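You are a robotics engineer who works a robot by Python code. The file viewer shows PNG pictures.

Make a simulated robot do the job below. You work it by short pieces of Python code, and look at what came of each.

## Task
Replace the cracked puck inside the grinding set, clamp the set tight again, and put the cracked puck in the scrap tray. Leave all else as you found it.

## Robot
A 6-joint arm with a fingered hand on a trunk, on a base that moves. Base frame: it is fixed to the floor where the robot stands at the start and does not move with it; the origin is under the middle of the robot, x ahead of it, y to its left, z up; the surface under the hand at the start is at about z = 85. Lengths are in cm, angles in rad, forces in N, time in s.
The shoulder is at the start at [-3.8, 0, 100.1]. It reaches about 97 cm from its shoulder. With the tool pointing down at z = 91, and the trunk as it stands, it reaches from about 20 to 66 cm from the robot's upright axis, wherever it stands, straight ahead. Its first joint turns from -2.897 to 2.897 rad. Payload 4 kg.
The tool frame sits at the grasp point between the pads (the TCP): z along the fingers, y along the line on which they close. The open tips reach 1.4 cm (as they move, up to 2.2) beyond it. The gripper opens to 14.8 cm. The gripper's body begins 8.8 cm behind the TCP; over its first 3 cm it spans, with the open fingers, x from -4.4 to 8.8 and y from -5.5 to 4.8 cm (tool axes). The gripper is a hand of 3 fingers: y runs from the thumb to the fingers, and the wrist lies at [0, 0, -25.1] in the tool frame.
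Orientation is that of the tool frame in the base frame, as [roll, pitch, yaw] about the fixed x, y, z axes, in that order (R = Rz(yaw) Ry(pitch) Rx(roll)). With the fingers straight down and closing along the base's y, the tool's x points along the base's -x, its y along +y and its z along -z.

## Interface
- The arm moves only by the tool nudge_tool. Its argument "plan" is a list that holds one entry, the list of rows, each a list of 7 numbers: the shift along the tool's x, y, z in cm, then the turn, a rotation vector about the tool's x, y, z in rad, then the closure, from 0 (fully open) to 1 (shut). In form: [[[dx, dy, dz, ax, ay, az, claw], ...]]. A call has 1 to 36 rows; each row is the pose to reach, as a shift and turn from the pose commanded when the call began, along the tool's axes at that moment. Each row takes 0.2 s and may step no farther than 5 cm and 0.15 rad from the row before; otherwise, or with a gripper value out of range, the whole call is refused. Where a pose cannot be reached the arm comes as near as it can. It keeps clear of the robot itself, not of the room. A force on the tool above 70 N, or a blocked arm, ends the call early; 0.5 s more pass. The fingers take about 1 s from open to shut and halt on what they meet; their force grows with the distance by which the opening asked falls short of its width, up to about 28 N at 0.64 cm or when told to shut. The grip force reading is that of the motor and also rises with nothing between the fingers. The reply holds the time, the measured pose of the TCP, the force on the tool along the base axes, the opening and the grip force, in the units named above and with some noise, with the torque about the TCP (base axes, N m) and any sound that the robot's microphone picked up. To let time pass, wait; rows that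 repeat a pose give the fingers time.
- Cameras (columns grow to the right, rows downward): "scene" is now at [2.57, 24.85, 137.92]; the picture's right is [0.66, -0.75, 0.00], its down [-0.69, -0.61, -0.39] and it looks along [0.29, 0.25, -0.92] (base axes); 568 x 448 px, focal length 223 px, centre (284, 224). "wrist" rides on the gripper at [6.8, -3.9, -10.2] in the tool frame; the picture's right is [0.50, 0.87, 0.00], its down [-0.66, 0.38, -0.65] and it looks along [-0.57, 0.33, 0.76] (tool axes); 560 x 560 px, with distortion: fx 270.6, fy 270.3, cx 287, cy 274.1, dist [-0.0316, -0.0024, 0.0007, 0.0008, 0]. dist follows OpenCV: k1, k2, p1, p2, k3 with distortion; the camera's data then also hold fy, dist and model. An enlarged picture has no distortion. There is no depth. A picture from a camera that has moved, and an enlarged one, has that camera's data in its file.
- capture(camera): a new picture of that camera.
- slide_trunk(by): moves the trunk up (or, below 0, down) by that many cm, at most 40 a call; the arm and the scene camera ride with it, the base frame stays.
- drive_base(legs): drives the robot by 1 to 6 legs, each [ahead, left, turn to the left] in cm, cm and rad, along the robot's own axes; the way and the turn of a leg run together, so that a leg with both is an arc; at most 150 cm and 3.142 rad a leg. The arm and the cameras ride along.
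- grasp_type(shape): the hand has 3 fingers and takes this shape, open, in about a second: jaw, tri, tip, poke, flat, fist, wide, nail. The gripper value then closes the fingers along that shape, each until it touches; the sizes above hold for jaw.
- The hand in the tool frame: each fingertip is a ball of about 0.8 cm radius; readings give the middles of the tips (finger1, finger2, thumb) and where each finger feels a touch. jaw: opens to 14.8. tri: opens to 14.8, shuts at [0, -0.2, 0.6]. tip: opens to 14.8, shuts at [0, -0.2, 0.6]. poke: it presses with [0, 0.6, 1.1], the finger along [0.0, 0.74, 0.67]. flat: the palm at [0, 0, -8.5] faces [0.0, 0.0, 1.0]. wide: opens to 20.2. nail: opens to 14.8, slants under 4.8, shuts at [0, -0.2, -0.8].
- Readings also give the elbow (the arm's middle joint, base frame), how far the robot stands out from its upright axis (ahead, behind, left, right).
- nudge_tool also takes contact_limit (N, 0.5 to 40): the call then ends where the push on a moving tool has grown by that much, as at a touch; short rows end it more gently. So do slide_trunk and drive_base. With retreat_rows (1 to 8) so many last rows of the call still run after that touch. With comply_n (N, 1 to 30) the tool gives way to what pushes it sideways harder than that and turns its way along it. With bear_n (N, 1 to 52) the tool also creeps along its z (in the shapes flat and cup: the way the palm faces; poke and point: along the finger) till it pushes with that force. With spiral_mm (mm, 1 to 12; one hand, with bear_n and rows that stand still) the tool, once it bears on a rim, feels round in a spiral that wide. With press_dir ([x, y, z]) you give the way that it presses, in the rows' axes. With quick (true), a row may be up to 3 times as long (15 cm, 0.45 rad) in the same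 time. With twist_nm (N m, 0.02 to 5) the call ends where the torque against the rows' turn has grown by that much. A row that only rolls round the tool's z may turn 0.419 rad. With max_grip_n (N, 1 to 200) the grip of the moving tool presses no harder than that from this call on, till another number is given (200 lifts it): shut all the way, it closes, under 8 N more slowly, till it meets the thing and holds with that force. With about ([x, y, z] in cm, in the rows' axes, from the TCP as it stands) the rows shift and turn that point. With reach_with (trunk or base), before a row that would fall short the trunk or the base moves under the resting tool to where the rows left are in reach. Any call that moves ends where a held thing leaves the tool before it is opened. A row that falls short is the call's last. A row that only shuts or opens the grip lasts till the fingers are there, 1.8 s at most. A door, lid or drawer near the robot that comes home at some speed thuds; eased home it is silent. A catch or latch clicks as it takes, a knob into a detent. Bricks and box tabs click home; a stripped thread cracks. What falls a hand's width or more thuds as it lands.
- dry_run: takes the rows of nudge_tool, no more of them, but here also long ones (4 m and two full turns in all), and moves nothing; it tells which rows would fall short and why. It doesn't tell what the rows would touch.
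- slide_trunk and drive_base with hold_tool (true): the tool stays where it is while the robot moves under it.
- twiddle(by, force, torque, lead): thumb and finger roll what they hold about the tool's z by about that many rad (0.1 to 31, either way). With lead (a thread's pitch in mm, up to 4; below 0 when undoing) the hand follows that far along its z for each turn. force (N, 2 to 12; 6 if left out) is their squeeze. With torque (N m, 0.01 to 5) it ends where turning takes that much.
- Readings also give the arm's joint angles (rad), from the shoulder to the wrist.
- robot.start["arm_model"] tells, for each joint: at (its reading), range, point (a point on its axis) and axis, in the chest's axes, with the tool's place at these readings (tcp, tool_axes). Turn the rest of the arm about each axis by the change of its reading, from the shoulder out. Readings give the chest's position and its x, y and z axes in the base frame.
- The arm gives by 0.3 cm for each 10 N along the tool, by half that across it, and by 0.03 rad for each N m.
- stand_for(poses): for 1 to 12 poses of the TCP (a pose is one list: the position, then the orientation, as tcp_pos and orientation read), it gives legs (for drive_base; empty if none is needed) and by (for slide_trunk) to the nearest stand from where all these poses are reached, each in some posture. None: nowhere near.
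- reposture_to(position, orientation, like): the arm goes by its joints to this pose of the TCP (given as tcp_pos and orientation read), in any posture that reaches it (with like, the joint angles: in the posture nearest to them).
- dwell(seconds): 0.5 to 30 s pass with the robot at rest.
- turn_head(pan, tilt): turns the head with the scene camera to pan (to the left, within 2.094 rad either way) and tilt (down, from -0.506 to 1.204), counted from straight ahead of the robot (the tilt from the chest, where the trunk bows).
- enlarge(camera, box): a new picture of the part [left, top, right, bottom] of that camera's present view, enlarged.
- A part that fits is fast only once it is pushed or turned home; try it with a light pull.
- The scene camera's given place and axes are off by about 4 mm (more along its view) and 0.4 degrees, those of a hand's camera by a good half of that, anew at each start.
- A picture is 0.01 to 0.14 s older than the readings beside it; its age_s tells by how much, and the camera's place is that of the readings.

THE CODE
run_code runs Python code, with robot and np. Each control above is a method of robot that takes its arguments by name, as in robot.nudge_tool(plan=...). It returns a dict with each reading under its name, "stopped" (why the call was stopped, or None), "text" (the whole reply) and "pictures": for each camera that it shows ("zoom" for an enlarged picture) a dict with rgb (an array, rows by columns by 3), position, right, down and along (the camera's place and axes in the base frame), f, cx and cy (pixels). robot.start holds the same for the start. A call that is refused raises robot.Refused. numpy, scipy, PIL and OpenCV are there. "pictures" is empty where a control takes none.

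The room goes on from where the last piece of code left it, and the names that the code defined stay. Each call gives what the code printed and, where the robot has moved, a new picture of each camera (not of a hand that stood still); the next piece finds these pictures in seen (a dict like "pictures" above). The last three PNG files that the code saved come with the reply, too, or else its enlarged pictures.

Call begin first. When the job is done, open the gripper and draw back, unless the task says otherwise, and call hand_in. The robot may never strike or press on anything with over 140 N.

Request:
begin()

```text
The code runs in /workdir/runs/start0.
time_s: 0.0
tcp_pos: [32.09, 38.18, 106.42]
orientation: [-3.141, 0.0, 3.141]
ft_force: [-0.2, 0.5, 0.8]
wrist_torque: [0.0, -0.01, -0.01]
grip_width: 14.8
grip_force: 0.1
shape: jaw
fingertips: [[7.09, 4.14, 0.6], [-7.13, 4.16, 0.61], [0.0, -8.2, 0.65]]
joint angles: [-0.92, 0.26, 0.0, 1.344, -0.159, 1.419, -0.637]
elbow: [10.97, 10.7, 132.9]
trunk travel left (down, up): [-15.0, 16.7]
robot x, y, heading: [0.23, 0.24, -0.001]
stands out: [40.4, 31.6, 43.6, 26.0]
chest position: [-6.85, -0.09, 100.75]
chest axes: [[0.9806, 0.0, -0.196], [0.0, 1.0, 0.0], [0.196, 0.0, 0.9806]]
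head pan, tilt: [0.721, 1.175]
at 0 s; pictures: scene, wrist
```

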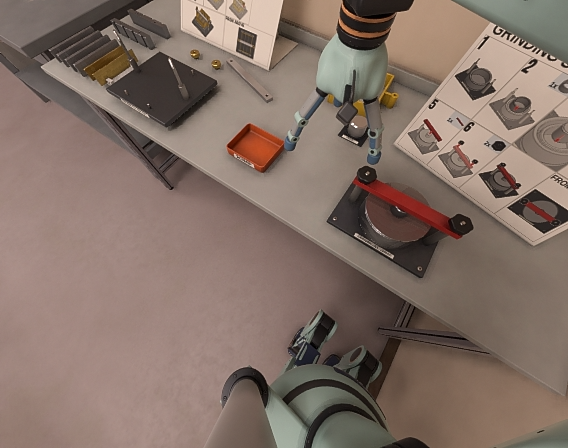

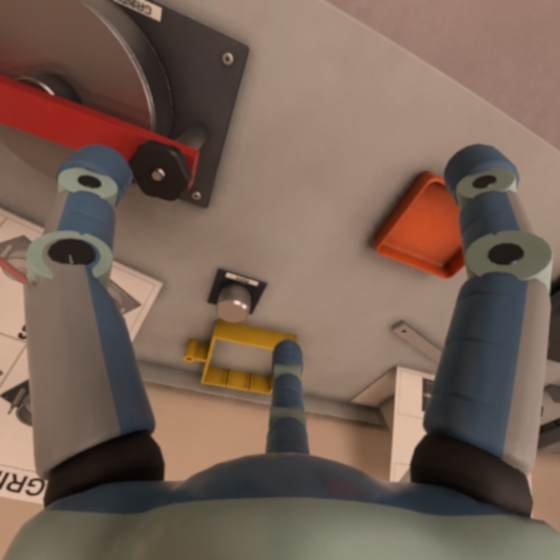

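```python
print(robot.start.keys())
print(robot.start['arm_model'])
from PIL import Image
def save(p,name): Image.fromarray(p['rgb'].astype(np.uint8)).save(name)
r=robot.enlarge(camera='scene',box=[390,20,568,250]); print(r['text']); save(r['pictures']['zoom'],'a.png')
r=robot.enlarge(camera='scene',box=[320,150,480,290]); save(r['pictures']['zoom'],'b.png')
r=robot.enlarge(camera='scene',box=[210,60,410,190]); save(r['pictures']['zoom'],'c.png')
print({k:v for k,v in r['pictures']['zoom'].items() if k!='rgb'})
```

```text
dict_keys(['stopped', 'text', 'time_s', 'tcp_pos', 'orientation', 'ft_force', 'wrist_torque', 'grip_width', 'grip_force', 'shape', 'fingertips', 'joint angles', 'elbow', 'trunk travel left (down, up)', 'robot x, y, heading', 'stands out', 'chest position', 'chest axes', 'head pan, tilt', 'pictures', 'arm_model'])
{'at': [-0.91996, 0.26023, 0.0, 1.34355, -0.15848, 1.41878, -0.63652], 'range': [[-2.86234, 2.86234], [-1.46608, 2.05949], [0.0, 0.0], [0.03491, 2.56563], [-2.86234, 2.86234], [-2.00713, 2.00713], [-3.00197, 3.00197]], 'point': [[3.0, 0.0, -16.75], [3.0, 0.0, 0.0], [4.75, 2.3, 10.85], [11.06, 10.59, 35.2], [17.84, 19.48, 38.63], [32.07, 38.17, 37.86], [33.44, 38.17, 30.99]], 'axis': [[0.0, 0.0, -1.0], [-0.7956, 0.6059, 0.0], [0.0, 0.0, 0.0], [-0.7956, 0.6059, 0.0], [0.6055, 0.7951, -0.033], [-0.7888, 0.5941, -0.1577], [0.1962, 0.0003, -0.9806]], 'slides': [False, False, False, False, False, False, False], 'tcp': [36.99, 38.18, 13.28], 'tool_axes': [[-0.9806, -0.0003, -0.1962], [-0.0003, 1.0, 0.0002], [0.1962, 0.0003, -0.9806]]}
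1.95 times; it has an f, cx and cy of its own
{'position': array([  2.57,  24.85, 137.92]), 'right': array([ 0.6605, -0.7509,  0.    ]), 'down': array([-0.6927, -0.6093, -0.3859]), 'along': array([ 0.2898,  0.2549, -0.9225]), 'f': 634.4, 'cx': 210.2, 'cy': 505.2, 'age_s': 0.041}
at 0 s; pictures: a.png, b.png, c.png
```

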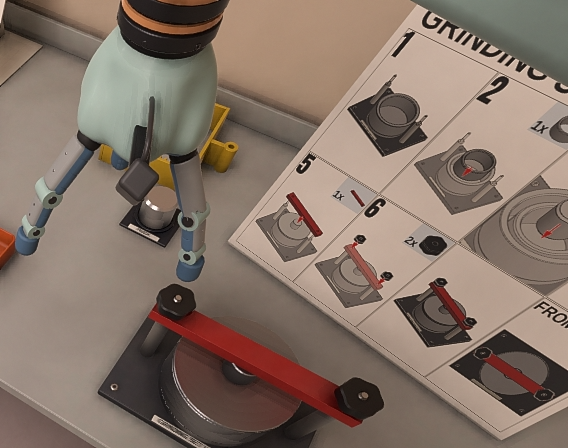

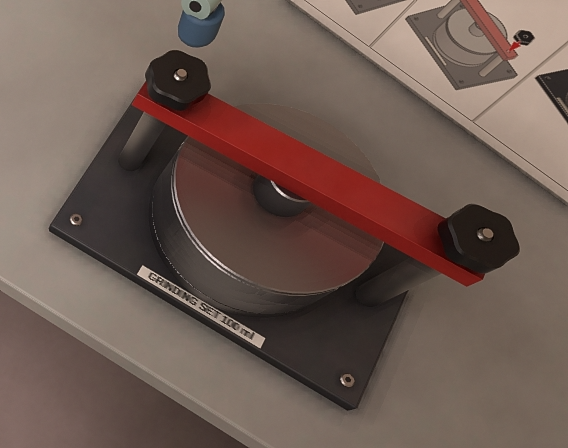

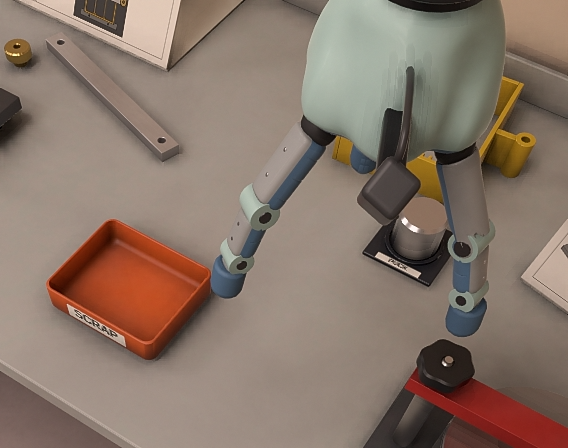

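```python
r=robot.turn_head(pan=0.15,tilt=0.75); print(r['text'])
r=robot.capture(camera='scene'); p=r['pictures']['scene']; print({k:v for k,v in p.items() if k!='rgb'})
```

```text
time_s: 1.4
tcp_pos: [32.09, 38.18, 106.42]
orientation: [-3.141, 0.0, 3.141]
ft_force: [0.3, 0.0, 0.2]
wrist_torque: [0.04, -0.03, 0.0]
grip_width: 14.8
grip_force: 0.1
shape: jaw
fingertips: [[7.09, 4.14, 0.6], [-7.13, 4.16, 0.61], [0.0, -8.2, 0.65]]
joint angles: [-0.92, 0.26, 0.0, 1.344, -0.159, 1.419, -0.637]
elbow: [10.97, 10.7, 132.9]
trunk travel left (down, up): [-15.0, 16.7]
robot x, y, heading: [0.23, 0.24, -0.001]
stands out: [40.4, 31.6, 43.6, 26.0]
chest position: [-6.85, -0.09, 100.75]
chest axes: [[0.9806, 0.0, -0.196], [0.0, 1.0, 0.0], [0.196, 0.0, 0.9806]]
head pan, tilt: [0.15, 0.752]
{'position': array([  6.47,  22.25, 140.97]), 'right': array([ 0.1501, -0.9887,  0.    ]), 'down': array([-0.6751, -0.1025, -0.7305]), 'along': array([ 0.7222,  0.1097, -0.6829]), 'f': 223.4, 'cx': 284.0, 'cy': 224.0, 'age_s': 0.021}
at 1 s; pictures: scene, wrist
```

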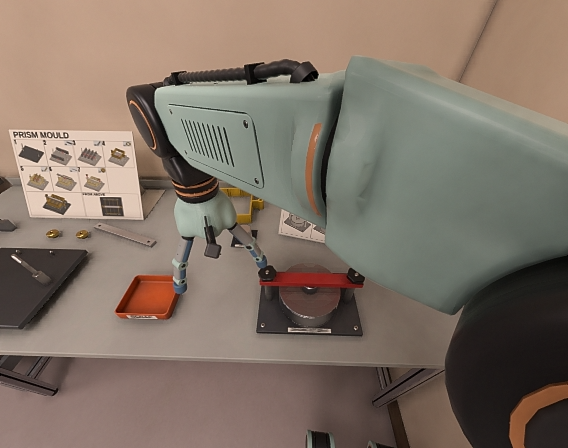

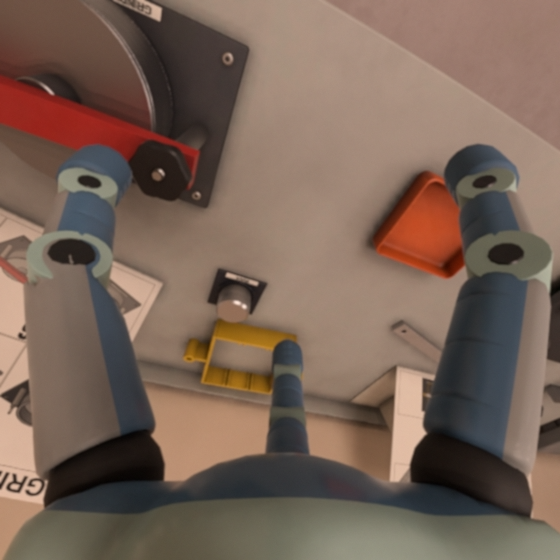

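```python
import cv2, time
from scipy.spatial.transform import Rotation as Rot
np.set_printoptions(precision=3,suppress=True)
S={'last':r}
def Rof(o): return Rot.from_euler('xyz',o).as_matrix()
def ray(p,u,v):
    if 'dist' in p and p['dist'] is not None:
        K=np.array([[p['f'],0,p['cx']],[0,p.get('fy',p['f']),p['cy']],[0,0,1]])
        x,y=cv2.undistortPoints(np.array([[[u,v]]],float),K,np.array(p['dist'],float))[0,0]
    else: x=(u-p['cx'])/p['f']; y=(v-p['cy'])/p['f']
    d=np.array(p['along'])+x*np.array(p['right'])+y*np.array(p['down'])
    return np.array(p['position'],float),d/np.linalg.norm(d)
def onz(p,u,v,z):
    o,d=ray(p,u,v); return o+d*(z-o[2])/d[2]
def proj(p,X):
    X=np.array(X,float)-p['position']
    c=np.array([X@p['right'],X@p['down'],X@p['along']])
    if 'dist' in p and p['dist'] is not None:
        K=np.array([[p['f'],0,p['cx']],[0,p.get('fy',p['f']),p['cy']],[0,0,1]])
        return cv2.projectPoints(c[None],np.zeros(3),np.zeros(3),K,np.array(p['dist'],float))[0][0,0]
    return np.array([p['cx']+p['f']*c[0]/c[2],p['cy']+p['f']*c[1]/c[2]])
def tri(*obs):
    A=np.zeros((3,3));b=np.zeros(3)
    rs=[ray(*o) for o in obs]
    for o,d in rs:
        M=np.eye(3)-np.outer(d,d);A+=M;b+=M@o
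    X=np.linalg.solve(A,b)
    return X,[np.linalg.norm(np.cross(X-o,d)) for o,d in rs]
s0=robot.start['pictures']['scene']; w0=robot.start['pictures']['wrist']; s1=p
print({k:v for k,v in w0.items() if k!='rgb'})
print('left stud',tri((s0,367,174),(w0,157,175),(s1,268,270)))
print('right stud',tri((s0,463,223),(s1,356,274)))
print('puck',tri((s0,357,124),(w0,234,305)))
print('screw',tri((s0,334,219),(w0,228,58),(s1,262,325)))
for n,uv in dict(tray=(255,148),edge1=(200,168),edge2=(500,362),sheetc=(394,144),sheetd=(531,246)).items(): print(n,onz(s0,*uv,85))
```

```text
{'position': array([ 25.37,  34.22, 116.75]), 'right': array([-0.5  ,  0.866, -0.001]), 'down': array([0.654, 0.379, 0.654]), 'along': array([ 0.567,  0.327, -0.756]), 'f': 270.6, 'cx': 287.0, 'cy': 274.1, 'fy': 270.3, 'dist': array([-0.032, -0.002,  0.001,  0.001,  0.   ]), 'model': 'radial', 'age_s': 0.035}
left stud (array([35.3  , 30.15 , 98.804]), [np.float64(0.3389417029271333), np.float64(0.2609921136384867), np.float64(0.1889488302130797)])
right stud (array([ 35.603,  11.188, 101.035]), [np.float64(0.15179029100481475), np.float64(0.15179029100480276)])
puck (array([44.541, 39.396, 99.222]), [np.float64(0.08836913500319704), np.float64(0.08836913500321471)])
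screw (array([28.3  , 30.491, 86.482]), [np.float64(0.20239673968697677), np.float64(0.5777269083262956), np.float64(0.4486585118199881)])
tray [31.98  62.282 85.   ]
edge1 [16.354 69.068 85.   ]
edge2 [ 25.387 -13.785  85.   ]
sheetc [60.805 31.824 85.   ]
sheetd [ 55.014 -10.154  85.   ]
at 1 s; pictures: none, as the robot has not moved
```

```python
def upd(r):
    if 'tcp_pos' in r: S['last']=r
    return r
def pose():
    r=S['last']; return np.array(r['tcp_pos'],float),Rof(r['orientation'])
S['claw']=0.0
def brief(r):
    print({k:r.get(k) for k in ['stopped','time_s','tcp_pos','orientation','ft_force','wrist_torque','grip_width','grip_force']})
def rows_to(P,R=None,claw=None,step=4.0,astep=0.13,frm=None):
    p0,R0=pose() if frm is None else frm
    if R is None: R=R0
    if claw is None: claw=S['claw']
    d=R0.T@(np.array(P,float)-p0); a=Rot.from_matrix(R0.T@R).as_rotvec()
    n=max(1,int(np.ceil(max(np.linalg.norm(d)/step,np.linalg.norm(a)/astep))))
    return [[*map(float,d*i/n),*map(float,a*i/n),float(claw)] for i in range(1,n+1)]
def move(P,R=None,claw=None,step=4.0,astep=0.13,v=True,**kw):
    if R is None: R=pose()[1]
    if claw is not None: S['claw']=claw
    while True:
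        rows=rows_to(P,R,claw,step,astep)
        r=upd(robot.nudge_tool(plan=[rows[:36]],**kw))
        if len(rows)<=36 or r['stopped']: break
    if v: brief(r)
    return r
def Rdown(yaw): # yaw=0: start orientation (tool y along +y)
    return Rot.from_euler('z',yaw).as_matrix()@np.diag([-1.,1,-1])
def dry(P,R=None):
    r=robot.dry_run(plan=[rows_to(P,R,step=50,astep=0.5)]); print(r['text']); return r
upd(robot.turn_head(pan=0.15,tilt=0.9))
dry([32,38,114]); dry([30,-20,114])
r=move([32,38,114],Rdown(0))
r=move([30,-20,114],Rdown(0))
print(r['text'])
```

```text
every row is in reach
fingertips at the last pose, as now bent (base frame): [[25.0, 42.1, 113.4], [39.2, 42.1, 113.4], [32.1, 29.8, 113.4]]
every row is in reach
fingertips at the last pose, as now bent (base frame): [[23.0, -15.9, 113.4], [37.2, -15.9, 113.4], [30.1, -28.2, 113.4]]
{'stopped': None, 'time_s': 3.3, 'tcp_pos': [32.07, 38.04, 113.94], 'orientation': [3.141, 0.0, 3.141], 'ft_force': [0.8, 0.1, -0.5], 'wrist_torque': [0.01, 0.01, -0.01], 'grip_width': 14.8, 'grip_force': 0.1}
{'stopped': None, 'time_s': 6.8, 'tcp_pos': [29.73, -19.35, 114.1], 'orientation': [-3.139, 0.002, -3.138], 'ft_force': [0.3, 15.6, 3.4], 'wrist_torque': [-0.41, 0.01, 0.05], 'grip_width': 14.71, 'grip_force': 0.1}
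time_s: 6.8
tcp_pos: [29.73, -19.35, 114.1]
orientation: [-3.139, 0.002, -3.138]
ft_force: [0.3, 15.6, 3.4]
wrist_torque: [-0.41, 0.01, 0.05]
grip_width: 14.71
grip_force: 0.1
shape: jaw
fingertips: [[7.09, 4.14, 0.6], [-7.13, 4.16, 0.61], [0.03, -7.04, 1.0]]
touch: [-, -, [-0.08, -7.85, -1.21]]
joint angles: [0.665, -0.157, 0.0, 1.627, 0.122, 1.517, -2.234]
elbow: [1.54, 1.35, 137.56]
joints allow a turn about the tool's z of: [5.236, -0.698]
trunk travel left (down, up): [-15.0, 16.7]
robot x, y, heading: [0.23, 0.28, -0.001]
stands out: [37.9, 31.6, 33.9, 27.6]
chest position: [-6.78, 0.21, 100.68]
chest axes: [[0.9806, 0.0001, -0.196], [-0.0005, 1.0, -0.0022], [0.196, 0.0022, 0.9806]]
head pan, tilt: [0.15, 0.902]
at 7 s; pictures: scene, wrist
```

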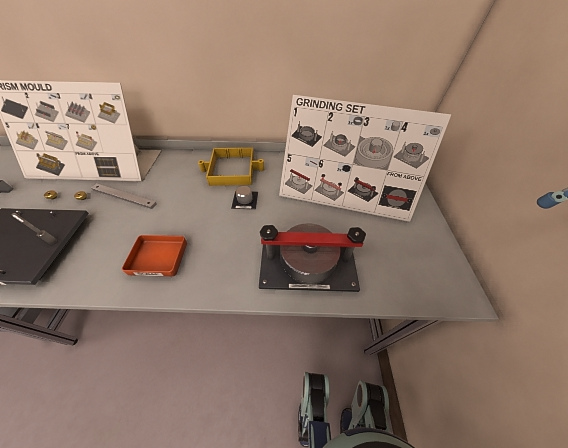

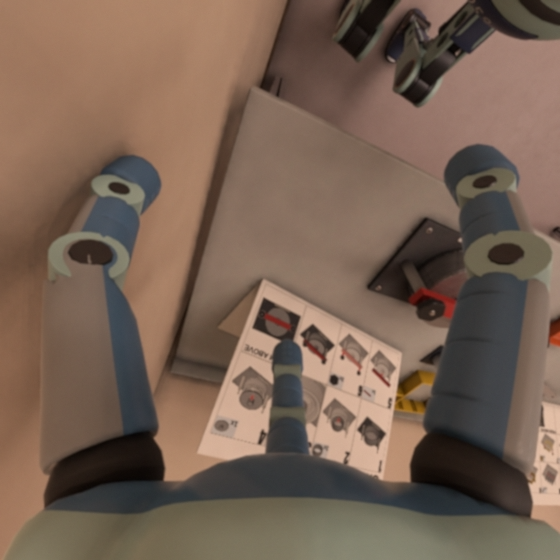

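```python
r=move([30,-11,114],Rdown(0))
print(r['text'])
r=robot.capture(camera='scene'); s2=r['pictures']['scene']
r=robot.enlarge(camera='scene',box=[275,90,455,230]); save(r['pictures']['zoom'],'a.png')
r=robot.enlarge(camera='scene',box=[280,110,375,205]); save(r['pictures']['zoom'],'b.png')
r=robot.enlarge(camera='scene',box=[345,115,445,215]); save(r['pictures']['zoom'],'c.png')
```

```text
{'stopped': None, 'time_s': 7.9, 'tcp_pos': [30.09, -11.93, 113.96], 'orientation': [-3.138, 0.001, -3.141], 'ft_force': [0.2, 0.0, -0.4], 'wrist_torque': [-0.01, -0.02, 0.03], 'grip_width': 14.78, 'grip_force': 0.1}
time_s: 7.9
tcp_pos: [30.09, -11.93, 113.96]
orientation: [-3.138, 0.001, -3.141]
ft_force: [0.2, 0.0, -0.4]
wrist_torque: [-0.01, -0.02, 0.03]
grip_width: 14.78
grip_force: 0.1
shape: jaw
fingertips: [[7.09, 4.14, 0.6], [-7.13, 4.16, 0.61], [-0.07, -8.25, 0.63]]
joint angles: [0.429, -0.253, 0.0, 1.714, 0.079, 1.501, -1.998]
elbow: [-1.44, 2.28, 137.7]
joints allow a turn about the tool's z of: [4.887, -0.873]
trunk travel left (down, up): [-15.0, 16.7]
robot x, y, heading: [0.23, 0.24, -0.001]
stands out: [38.4, 31.6, 33.5, 26.0]
chest position: [-6.78, -0.02, 100.7]
chest axes: [[0.9806, -0.0001, -0.1961], [0.0001, 1.0, 0.0], [0.1961, 0.0, 0.9806]]
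head pan, tilt: [0.15, 0.902]
at 8 s; pictures: scene, wrist, a.png, b.png, c.png
```

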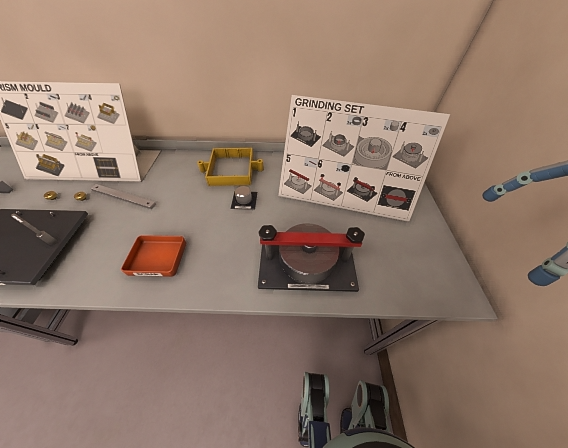

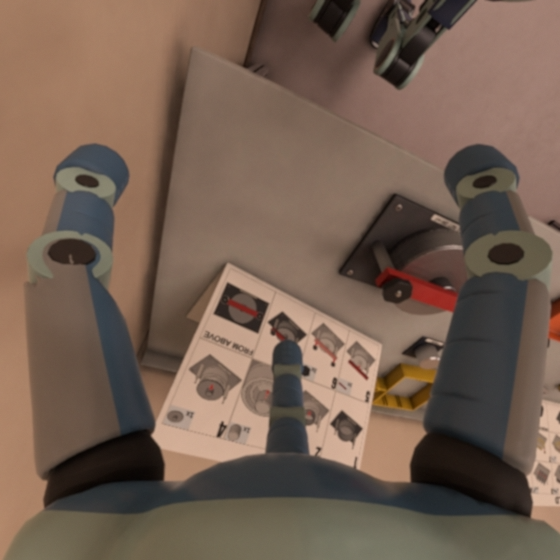

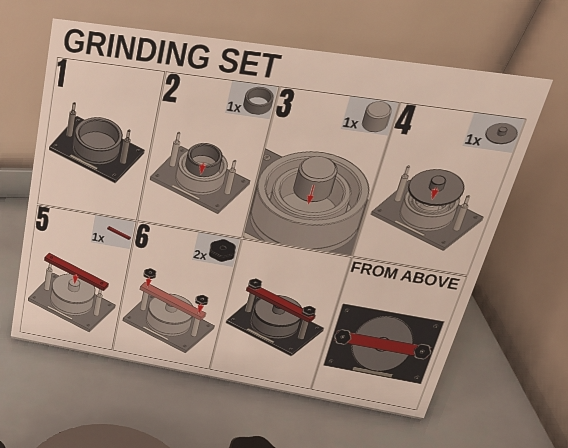

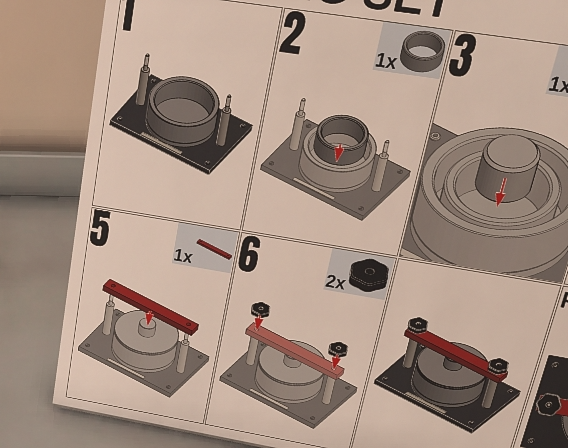

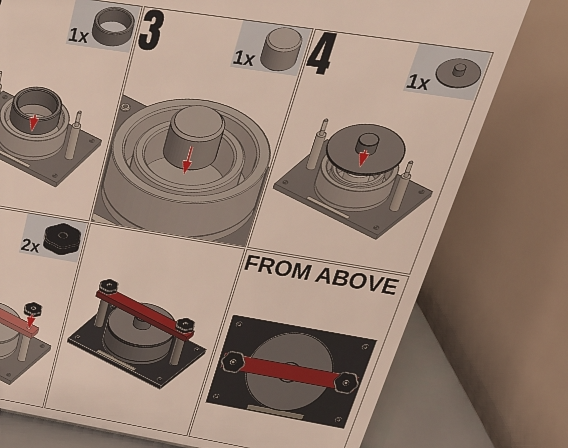

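```python
r=robot.enlarge(camera='scene',box=[250,205,370,300]); zA=r['pictures']['zoom']; save(zA,'a.png')
r=robot.enlarge(camera='scene',box=[190,140,285,215]); zB=r['pictures']['zoom']; save(zB,'b.png')
r=robot.enlarge(camera='scene',box=[105,210,205,290]); zC=r['pictures']['zoom']; save(zC,'c.png')
for z in (zA,zB,zC): print({k:v for k,v in z.items() if k!='rgb'})
```

```text
{'position': array([  5.73,  22.14, 139.77]), 'right': array([ 0.15 , -0.989,  0.   ]), 'down': array([-0.775, -0.118, -0.62 ]), 'along': array([ 0.613,  0.093, -0.784]), 'f': 1053.4, 'cx': 161.4, 'cy': 89.6, 'age_s': 0.032}
{'position': array([  5.73,  22.14, 139.77]), 'right': array([ 0.15 , -0.989,  0.   ]), 'down': array([-0.775, -0.118, -0.62 ]), 'along': array([ 0.613,  0.093, -0.784]), 'f': 1334.4, 'cx': 561.8, 'cy': 501.8, 'age_s': 0.032}
{'position': array([  5.73,  22.14, 139.77]), 'right': array([ 0.15 , -0.989,  0.   ]), 'down': array([-0.775, -0.118, -0.62 ]), 'along': array([ 0.613,  0.093, -0.784]), 'f': 1251.0, 'cx': 1006.4, 'cy': 78.4, 'age_s': 0.032}
at 8 s; pictures: a.png, b.png, c.png
```

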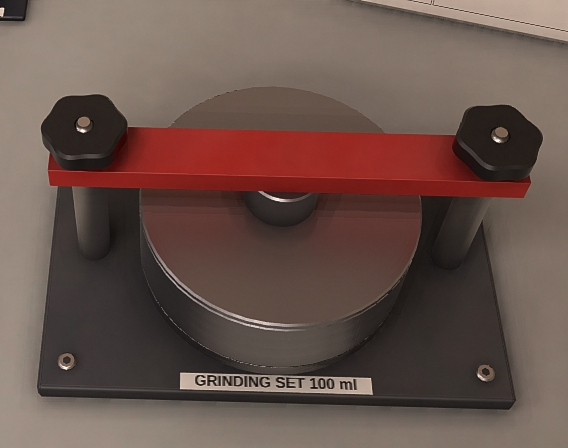

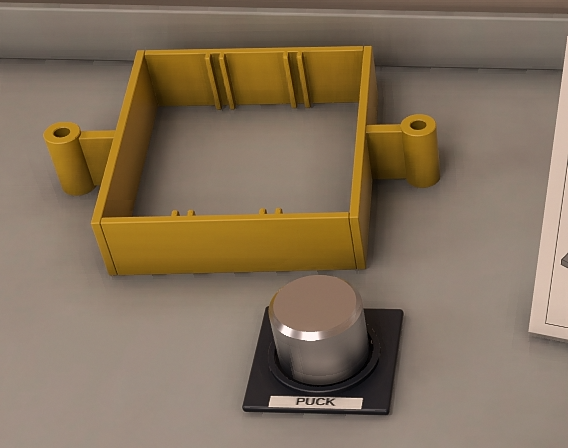

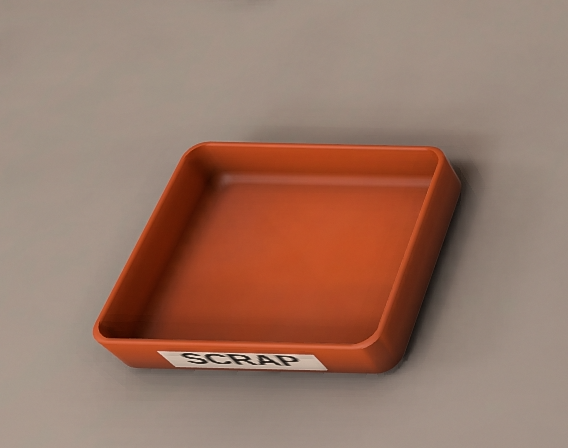

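```python
def cap(cam): return robot.capture(camera=cam)['pictures'][cam]
def zoom(cam,box): return robot.enlarge(camera=cam,box=[int(b) for b in box])['pictures']['zoom']
def zoom_at(cam,X,half=50,p=None):
    if p is None: p=cap(cam)
    u,v=proj(p,X); H,W=p['rgb'].shape[:2]
    hw=half*W/H
    u=np.clip(u,hw,W-hw); v=np.clip(v,half,H-half)
    return zoom(cam,[u-hw,v-half,u+hw,v+half])
move([33,10,112],Rdown(0)); upd(robot.dwell(seconds=0.5))
w1=cap('wrist'); save(w1,'a.png')
move([33,22,112],Rdown(0)); upd(robot.dwell(seconds=0.5))
w2=cap('wrist'); save(w2,'b.png')
move([36,30,112],Rdown(0)); upd(robot.dwell(seconds=0.5))
w3=cap('wrist'); save(w3,'c.png')
```

```text
{'stopped': None, 'time_s': 9.5, 'tcp_pos': [33.3, 10.16, 112.21], 'orientation': [-3.141, -0.003, -3.141], 'ft_force': [0.0, 1.0, -0.6], 'wrist_torque': [-0.02, 0.02, 0.0], 'grip_width': 14.78, 'grip_force': 0.1}
{'stopped': None, 'time_s': 11.0, 'tcp_pos': [33.22, 22.27, 111.93], 'orientation': [-3.141, -0.003, 3.141], 'ft_force': [0.1, 0.3, -0.3], 'wrist_torque': [-0.02, 0.0, 0.0], 'grip_width': 14.78, 'grip_force': 0.0}
{'stopped': None, 'time_s': 12.5, 'tcp_pos': [36.07, 29.84, 111.78], 'orientation': [-3.141, 0.004, -3.141], 'ft_force': [0.0, -0.4, 0.6], 'wrist_torque': [0.01, -0.02, 0.01], 'grip_width': 14.78, 'grip_force': 0.1}
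at 13 s; pictures: scene, wrist, a.png, b.png, c.png
```

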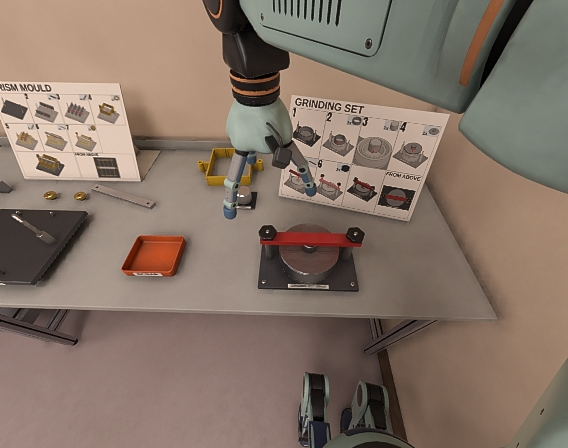

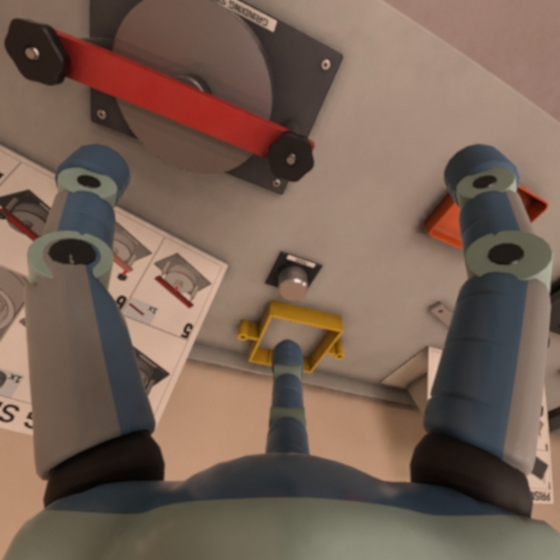

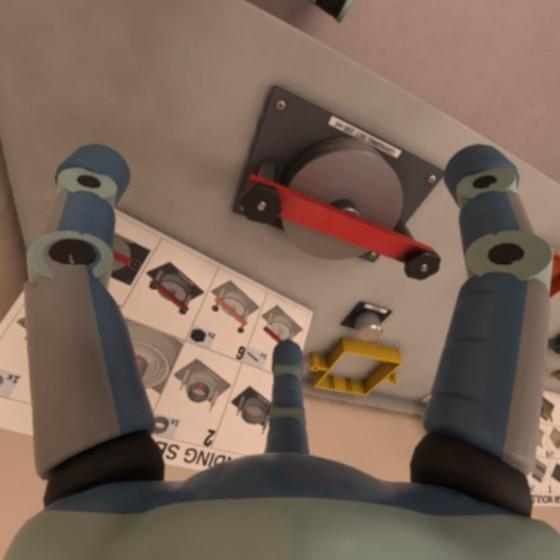

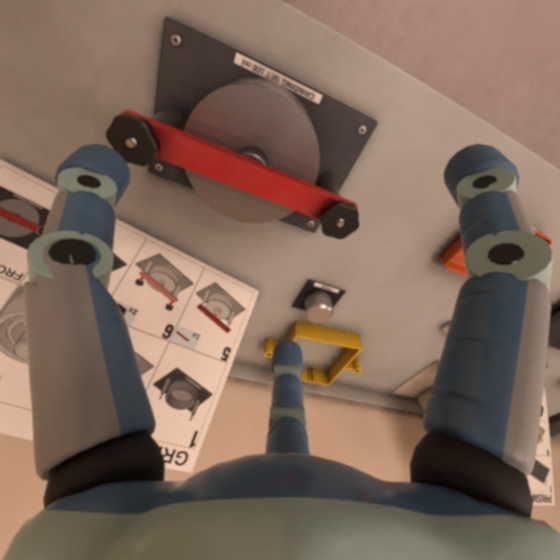

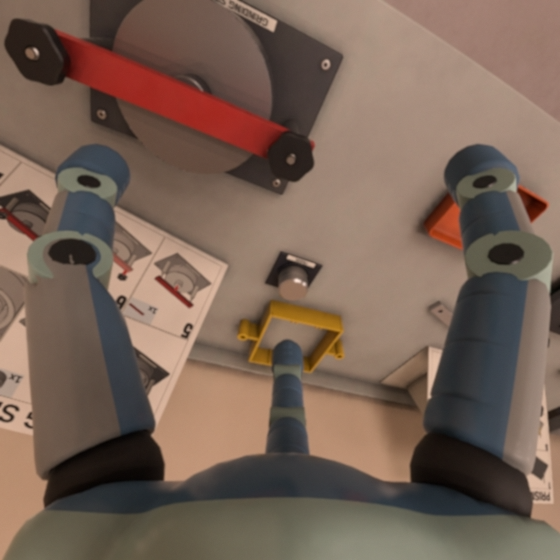

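```python
def T(name,*obs):
    X,e=tri(*obs); print(name,X,np.array(e)); return X
SL=T('studL',(w0,157.5,175),(w1,424,267),(w2,340,221),(w3,290,159))
SL2=T('studL+scene',(w0,157.5,175),(w1,424,267),(w2,340,221),(w3,290,159),(zA,84,122))
SR=T('studR',(w1,261,206),(w2,131,143),(w3,32,53))
SR2=T('studR+scene',(w1,261,206),(w2,131,143),(w3,32,53),(zA,499,133))
T('screw near left',(w0,228,58),(w1,432,179),(w2,362,129),(w3,326,64))
T('screw near left+s',(w0,228,58),(w1,432,179),(w2,362,129),(w3,326,64),(zA,66,360))
T('screw near right',(w1,281,104),(w2,176,40))
T('screw near right+s',(w1,281,104),(w2,176,40),(zA,486,372))
T('screw far left',(w0,197,195),(w1,373,256),(w2,311,223),(w3,279,184))
T('screw far right',(w2,158,167),(w3,101,115))
T('puck top',(w0,234,305),(w1,370,328),(w2,319,309),(w3,294,286))
T('puck top+s',(w0,234,305),(w1,370,328),(w2,319,309),(w3,294,286),(zB,316,303))
print(S['last']['text'])
```

```text
studL [35.679 29.815 98.22 ] [0.185 0.123 0.143 0.076]
studL+scene [35.708 29.999 98.129] [0.22  0.105 0.238 0.221 0.537]
studR [38.158 10.054 98.265] [0.048 0.05  0.041]
studR+scene [38.167 10.13  98.185] [0.082 0.067 0.146 0.266]
screw near left [28.599 30.02  86.702] [0.086 0.064 0.073 0.042]
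screw near left+s [28.571 30.234 86.391] [0.229 0.051 0.183 0.212 0.558]
screw near right [31.315  8.222 86.5  ] [0.081 0.081]
screw near right+s [31.372  8.229 85.925] [0.066 0.19  0.142]
screw far left [42.474 31.89  86.711] [0.051 0.062 0.18  0.167]
screw far right [45.413  9.782 86.501] [0.05 0.05]
puck top [56.071 42.516 88.453] [0.036 0.204 0.178 0.153]
puck top+s [56.451 42.862 88.384] [0.309 0.425 0.404 0.189 1.184]
time_s: 13.0
tcp_pos: [36.12, 29.8, 111.75]
orientation: [3.14, 0.004, -3.141]
ft_force: [-0.5, 0.3, 0.0]
mean force: [-0.03, 0.02, 0.14]
wrist_torque: [-0.01, -0.02, -0.04]
grip_width: 14.78
grip_force: 0.0
shape: jaw
fingertips: [[7.09, 4.14, 0.6], [-7.13, 4.16, 0.61], [0.02, -8.17, 0.72]]
joint angles: [-0.752, 0.157, 0.0, 1.307, -0.136, 1.529, -0.822]
elbow: [10.29, 6.68, 134.33]
trunk travel left (down, up): [-15.0, 16.7]
robot x, y, heading: [0.23, 0.24, -0.001]
stands out: [44.4, 31.6, 35.3, 26.0]
chest position: [-6.79, -0.03, 100.7]
chest axes: [[0.9806, 0.0, -0.196], [0.0, 1.0, 0.0001], [0.196, -0.0001, 0.9806]]
head pan, tilt: [0.15, 0.902]
at 13 s; pictures: none, as the robot has not moved
```

```python
S['cmd']=None
def hold(claw,n=1,**kw):
    S['claw']=claw
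    return upd(robot.nudge_tool(plan=[[[0,0,0,0,0,0,float(claw)]]*n],**kw))
TAB={}
for sh in ['tip','tri','nail','jaw']:
    upd(robot.grasp_type(shape=sh)); TAB[sh]=[]
    for c in [0.3,0.5,0.6,0.7,0.8,0.9]:
        r=hold(c,2); TAB[sh].append((c,r['grip_width'],r['fingertips'])); print(sh,c,r['grip_width'],r['grip_force'],r['fingertips'])
        if c==0.7: 
            p=cap('scene'); z=zoom_at('scene',pose()[0]+[0,0,4],40,p)
            if sh!='jaw': save(z,sh+'.png')
```

```text
tip 0.3 10.08 0.0 [[5.17, 2.86, 0.65], [-5.15, 2.88, 0.65], [0.01, -5.83, 0.55]]
tip 0.5 7.32 0.1 [[3.96, 2.14, 0.65], [-3.94, 2.22, 0.58], [0.03, -4.55, 0.6]]
tip 0.6 5.86 0.1 [[3.2, 1.86, 0.56], [-3.16, 1.95, 0.64], [0.0, -3.72, 0.61]]
tip 0.7 4.1 0.0 [[2.28, 1.27, 0.42], [-2.25, 1.3, 0.33], [0.04, -2.62, 0.45]]
tip 0.8 2.97 0.0 [[1.78, 1.1, 0.49], [-1.84, 1.05, 0.54], [0.04, -2.16, 0.44]]
tip 0.9 1.43 0.0 [[1.34, 0.74, 0.59], [-1.27, 0.7, 0.56], [-0.02, -1.47, 0.58]]
tri 0.3 10.21 0.0 [[5.25, 3.0, 0.65], [-5.17, 2.95, 0.65], [-0.02, -5.98, 0.63]]
tri 0.5 7.38 0.1 [[3.82, 2.13, 0.6], [-3.82, 2.18, 0.6], [-0.03, -4.41, 0.66]]
tri 0.6 5.78 0.1 [[3.18, 1.88, 0.6], [-3.21, 1.91, 0.56], [-0.01, -3.63, 0.57]]
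tri 0.7 4.38 0.1 [[2.38, 1.34, 0.48], [-2.3, 1.28, 0.52], [-0.03, -2.89, 0.46]]
tri 0.8 3.0 0.1 [[1.88, 1.07, 0.5], [-1.93, 1.05, 0.62], [0.05, -2.18, 0.56]]
tri 0.9 1.43 0.1 [[0.97, 0.58, 0.38], [-1.03, 0.63, 0.39], [-0.01, -1.31, 0.5]]
nail 0.3 10.18 0.1 [[5.08, 2.97, 0.71], [-5.15, 3.0, 0.53], [-0.06, -6.08, 0.61]]
nail 0.5 7.25 0.1 [[3.98, 2.25, 0.57], [-3.87, 2.23, 0.72], [0.05, -4.47, 0.61]]
nail 0.6 5.51 0.1 [[3.11, 1.88, -0.08], [-3.12, 1.76, -0.17], [0.03, -3.71, -0.07]]
nail 0.7 4.32 0.0 [[2.58, 1.45, -0.93], [-2.52, 1.49, -0.88], [-0.01, -3.01, -0.75]]
nail 0.8 2.8 0.0 [[1.92, 1.11, -0.84], [-2.02, 1.08, -0.77], [0.06, -2.27, -0.79]]
nail 0.9 1.44 0.0 [[1.37, 0.62, -0.94], [-1.15, 0.69, -0.94], [0.02, -1.5, -0.97]]
jaw 0.3 10.19 0.0 [[5.11, 3.01, 0.62], [-5.19, 2.94, 0.57], [-0.02, -5.95, 0.56]]
jaw 0.5 7.25 0.0 [[3.78, 2.3, 0.59], [-3.93, 2.16, 0.62], [0.01, -4.49, 0.59]]
jaw 0.6 5.89 0.2 [[3.2, 1.91, 0.6], [-3.31, 1.82, 0.56], [-0.02, -3.8, 0.59]]
jaw 0.7 4.25 0.0 [[2.52, 1.45, 0.63], [-2.55, 1.45, 0.65], [-0.02, -2.95, 0.64]]
jaw 0.8 2.95 0.1 [[1.9, 1.15, 0.44], [-2.02, 1.17, 0.53], [-0.03, -2.34, 0.56]]
jaw 0.9 1.6 0.0 [[1.15, 0.73, 0.46], [-1.16, 0.63, 0.44], [-0.02, -1.44, 0.51]]
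at 49 s; pictures: scene, wrist, tip.png, tri.png, nail.png
```

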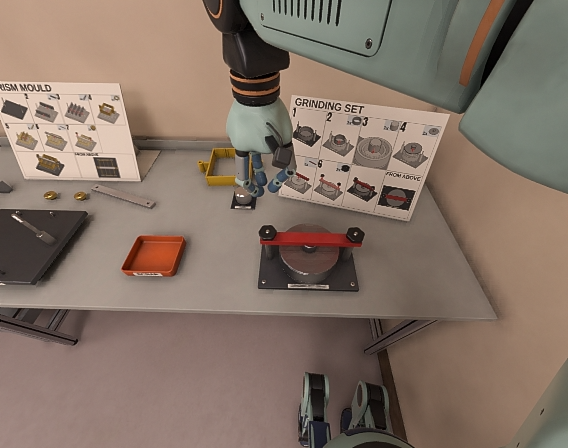

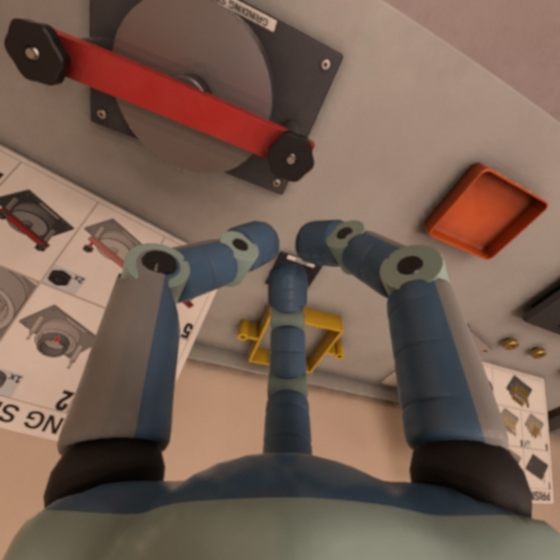

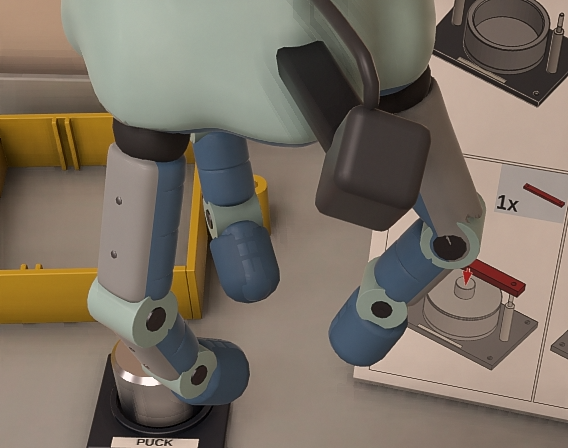

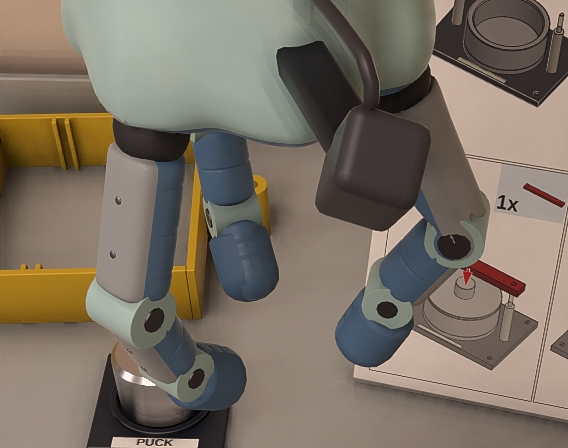

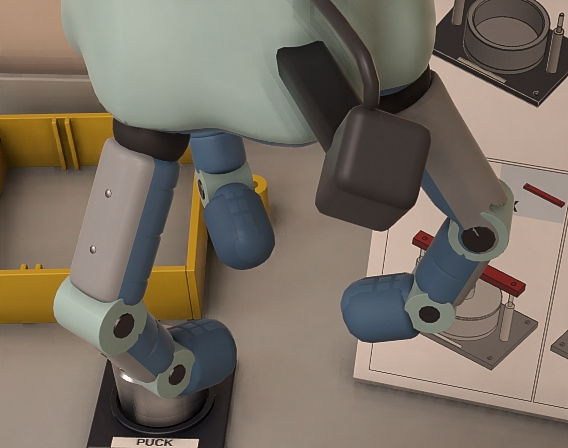

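```python
def settle(t=0.5): return upd(robot.dwell(seconds=t))
def go(P,R=None,claw=None,fix=1,v=True,step=4.0,astep=0.13,**kw):
    # move in free air, settle, and correct the remainder
    if R is None: R=pose()[1]
    if claw is not None: S['claw']=claw
    r=move(P,R,None,step,astep,v=False,**kw)
    if r['stopped']: brief(r); return r
    r=settle()
    for i in range(fix):
        p,Rm=pose()
        if np.linalg.norm(p-np.array(P))>0.06 or np.linalg.norm(Rot.from_matrix(Rm.T@R).as_rotvec())>0.004:
            r=move(P,R,None,step,astep,v=False); r=settle()
    if v: brief(r)
    return r
upd(robot.grasp_type(shape='tip')); S['claw']=0.0
YAW=0.125
go([35.7,29.85,103],Rdown(YAW),claw=0.3)
wL=cap('wrist'); zL=zoom_at('wrist',SL,60,wL); save(zL,'a.png')
go([38.16,10.05,103],Rdown(YAW),claw=0.3)
wR=cap('wrist'); zR=zoom_at('wrist',SR,60,wR); save(zR,'b.png')
sL=zoom_at('scene',SL-[0,0,1],30); save(sL,'c.png')
print(proj(zL,SL),proj(zR,SR),proj(sL,SL))
```

```text
{'stopped': None, 'time_s': 52.8, 'tcp_pos': [35.63, 29.89, 102.99], 'orientation': [-3.139, 0.004, -3.013], 'ft_force': [0.2, 0.2, -0.5], 'wrist_torque': [0.01, -0.01, -0.01], 'grip_width': 10.18, 'grip_force': 0.0}
{'stopped': None, 'time_s': 56.0, 'tcp_pos': [38.22, 10.14, 102.78], 'orientation': [-3.141, -0.001, -3.019], 'ft_force': [-0.1, 0.3, -0.5], 'wrist_torque': [0.0, -0.02, -0.02], 'grip_width': 10.18, 'grip_force': 0.2}
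[283.901 286.564] [283.195 284.698] [288.575 210.115]
at 56 s; pictures: scene, wrist, a.png, b.png, c.png
```

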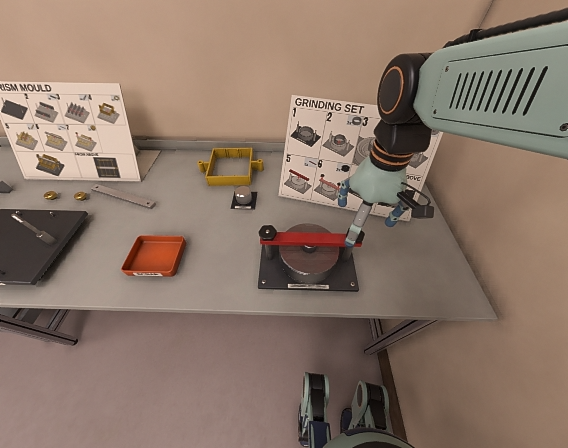

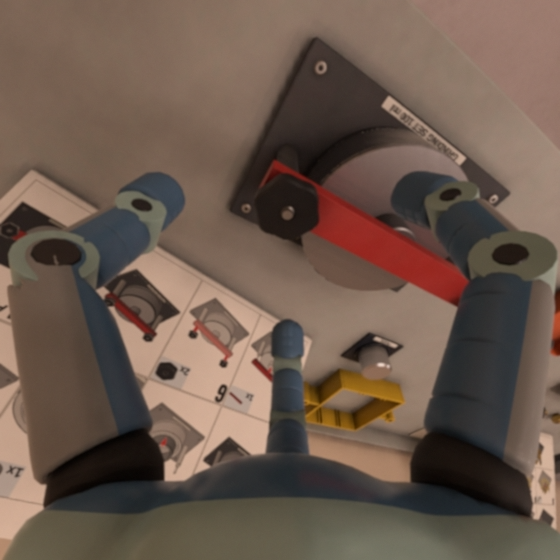

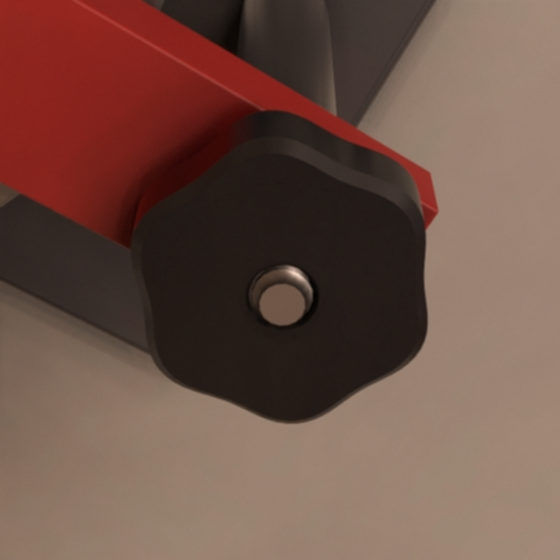

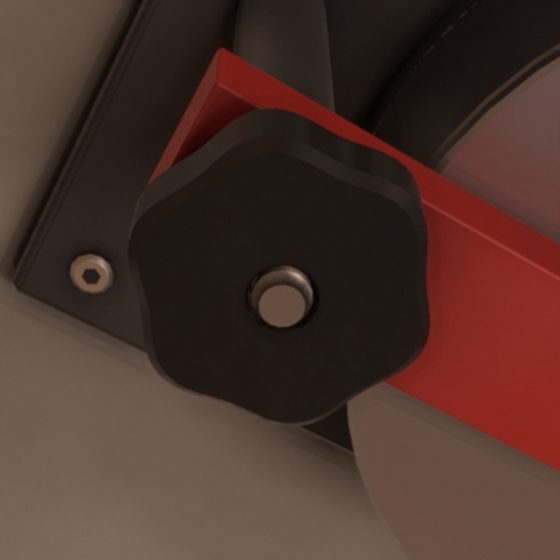

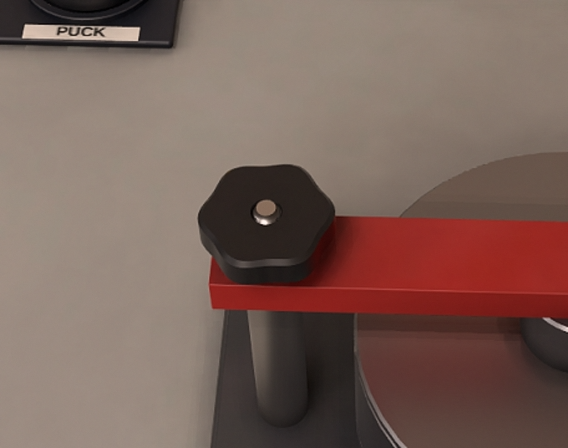

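```python
def montage(ims,name,cols=3,size=420):
    rows=(len(ims)+cols-1)//cols
    M=np.zeros((rows*size,cols*size,3),np.uint8)
    for i,im in enumerate(ims):
        a=im['rgb'] if isinstance(im,dict) else im
        a=a.astype(np.uint8); h,w=a.shape[:2]; s=size/max(h,w)
        a=cv2.resize(a,(int(w*s),int(h*s)),interpolation=cv2.INTER_AREA)
        M[(i//cols)*size:(i//cols)*size+a.shape[0],(i%cols)*size:(i%cols)*size+a.shape[1]]=a
    Image.fromarray(M).save(name)
def wz(X,half=47):
    z=zoom_at('wrist',X,half); z['tcp']=pose(); return z
VR=[];VL=[]
for y in [YAW,YAW-1.57,YAW-3.14]:
    go([38.16,10.05,103],Rdown(y),fix=0); VR.append(wz(SR,50))
for y in [YAW-3.14,YAW-1.57,YAW]:
    go([35.7,29.85,103],Rdown(y),fix=0); VL.append(wz(SL,50))
montage(VR,'a.png',3,560); montage(VL,'b.png',3,560)
```

```text
{'stopped': None, 'time_s': 57.0, 'tcp_pos': [38.25, 10.19, 102.8], 'orientation': [-3.141, -0.001, -3.019], 'ft_force': [0.0, -0.3, 0.6], 'wrist_torque': [-0.01, 0.02, 0.0], 'grip_width': 10.18, 'grip_force': 0.1}
{'stopped': None, 'time_s': 60.5, 'tcp_pos': [38.22, 10.2, 102.96], 'orientation': [3.136, -0.006, 1.701], 'ft_force': [1.1, -1.2, -0.2], 'wrist_torque': [-0.01, -0.04, 0.04], 'grip_width': 10.18, 'grip_force': 0.1}
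{'stopped': None, 'time_s': 63.9, 'tcp_pos': [38.09, 9.78, 102.91], 'orientation': [-3.141, 0.004, 0.128], 'ft_force': [0.2, -0.3, 0.5], 'wrist_torque': [0.01, -0.01, 0.0], 'grip_width': 10.18, 'grip_force': 0.1}
{'stopped': None, 'time_s': 66.1, 'tcp_pos': [35.64, 29.97, 102.83], 'orientation': [3.14, 0.003, 0.128], 'ft_force': [-0.2, -0.2, -0.9], 'wrist_torque': [-0.01, 0.0, -0.02], 'grip_width': 10.18, 'grip_force': 0.0}
{'stopped': None, 'time_s': 69.5, 'tcp_pos': [35.69, 29.78, 103.27], 'orientation': [3.14, 0.001, 1.693], 'ft_force': [1.3, -1.2, -0.3], 'wrist_torque': [-0.04, -0.01, -0.05], 'grip_width': 10.18, 'grip_force': 0.1}
{'stopped': None, 'time_s': 73.0, 'tcp_pos': [35.85, 29.85, 102.82], 'orientation': [3.135, 0.0, -3.02], 'ft_force': [-0.2, -0.1, 0.3], 'wrist_torque': [-0.02, 0.03, 0.03], 'grip_width': 10.18, 'grip_force': 0.1}
at 73 s; pictures: scene, wrist, a.png, b.png
```

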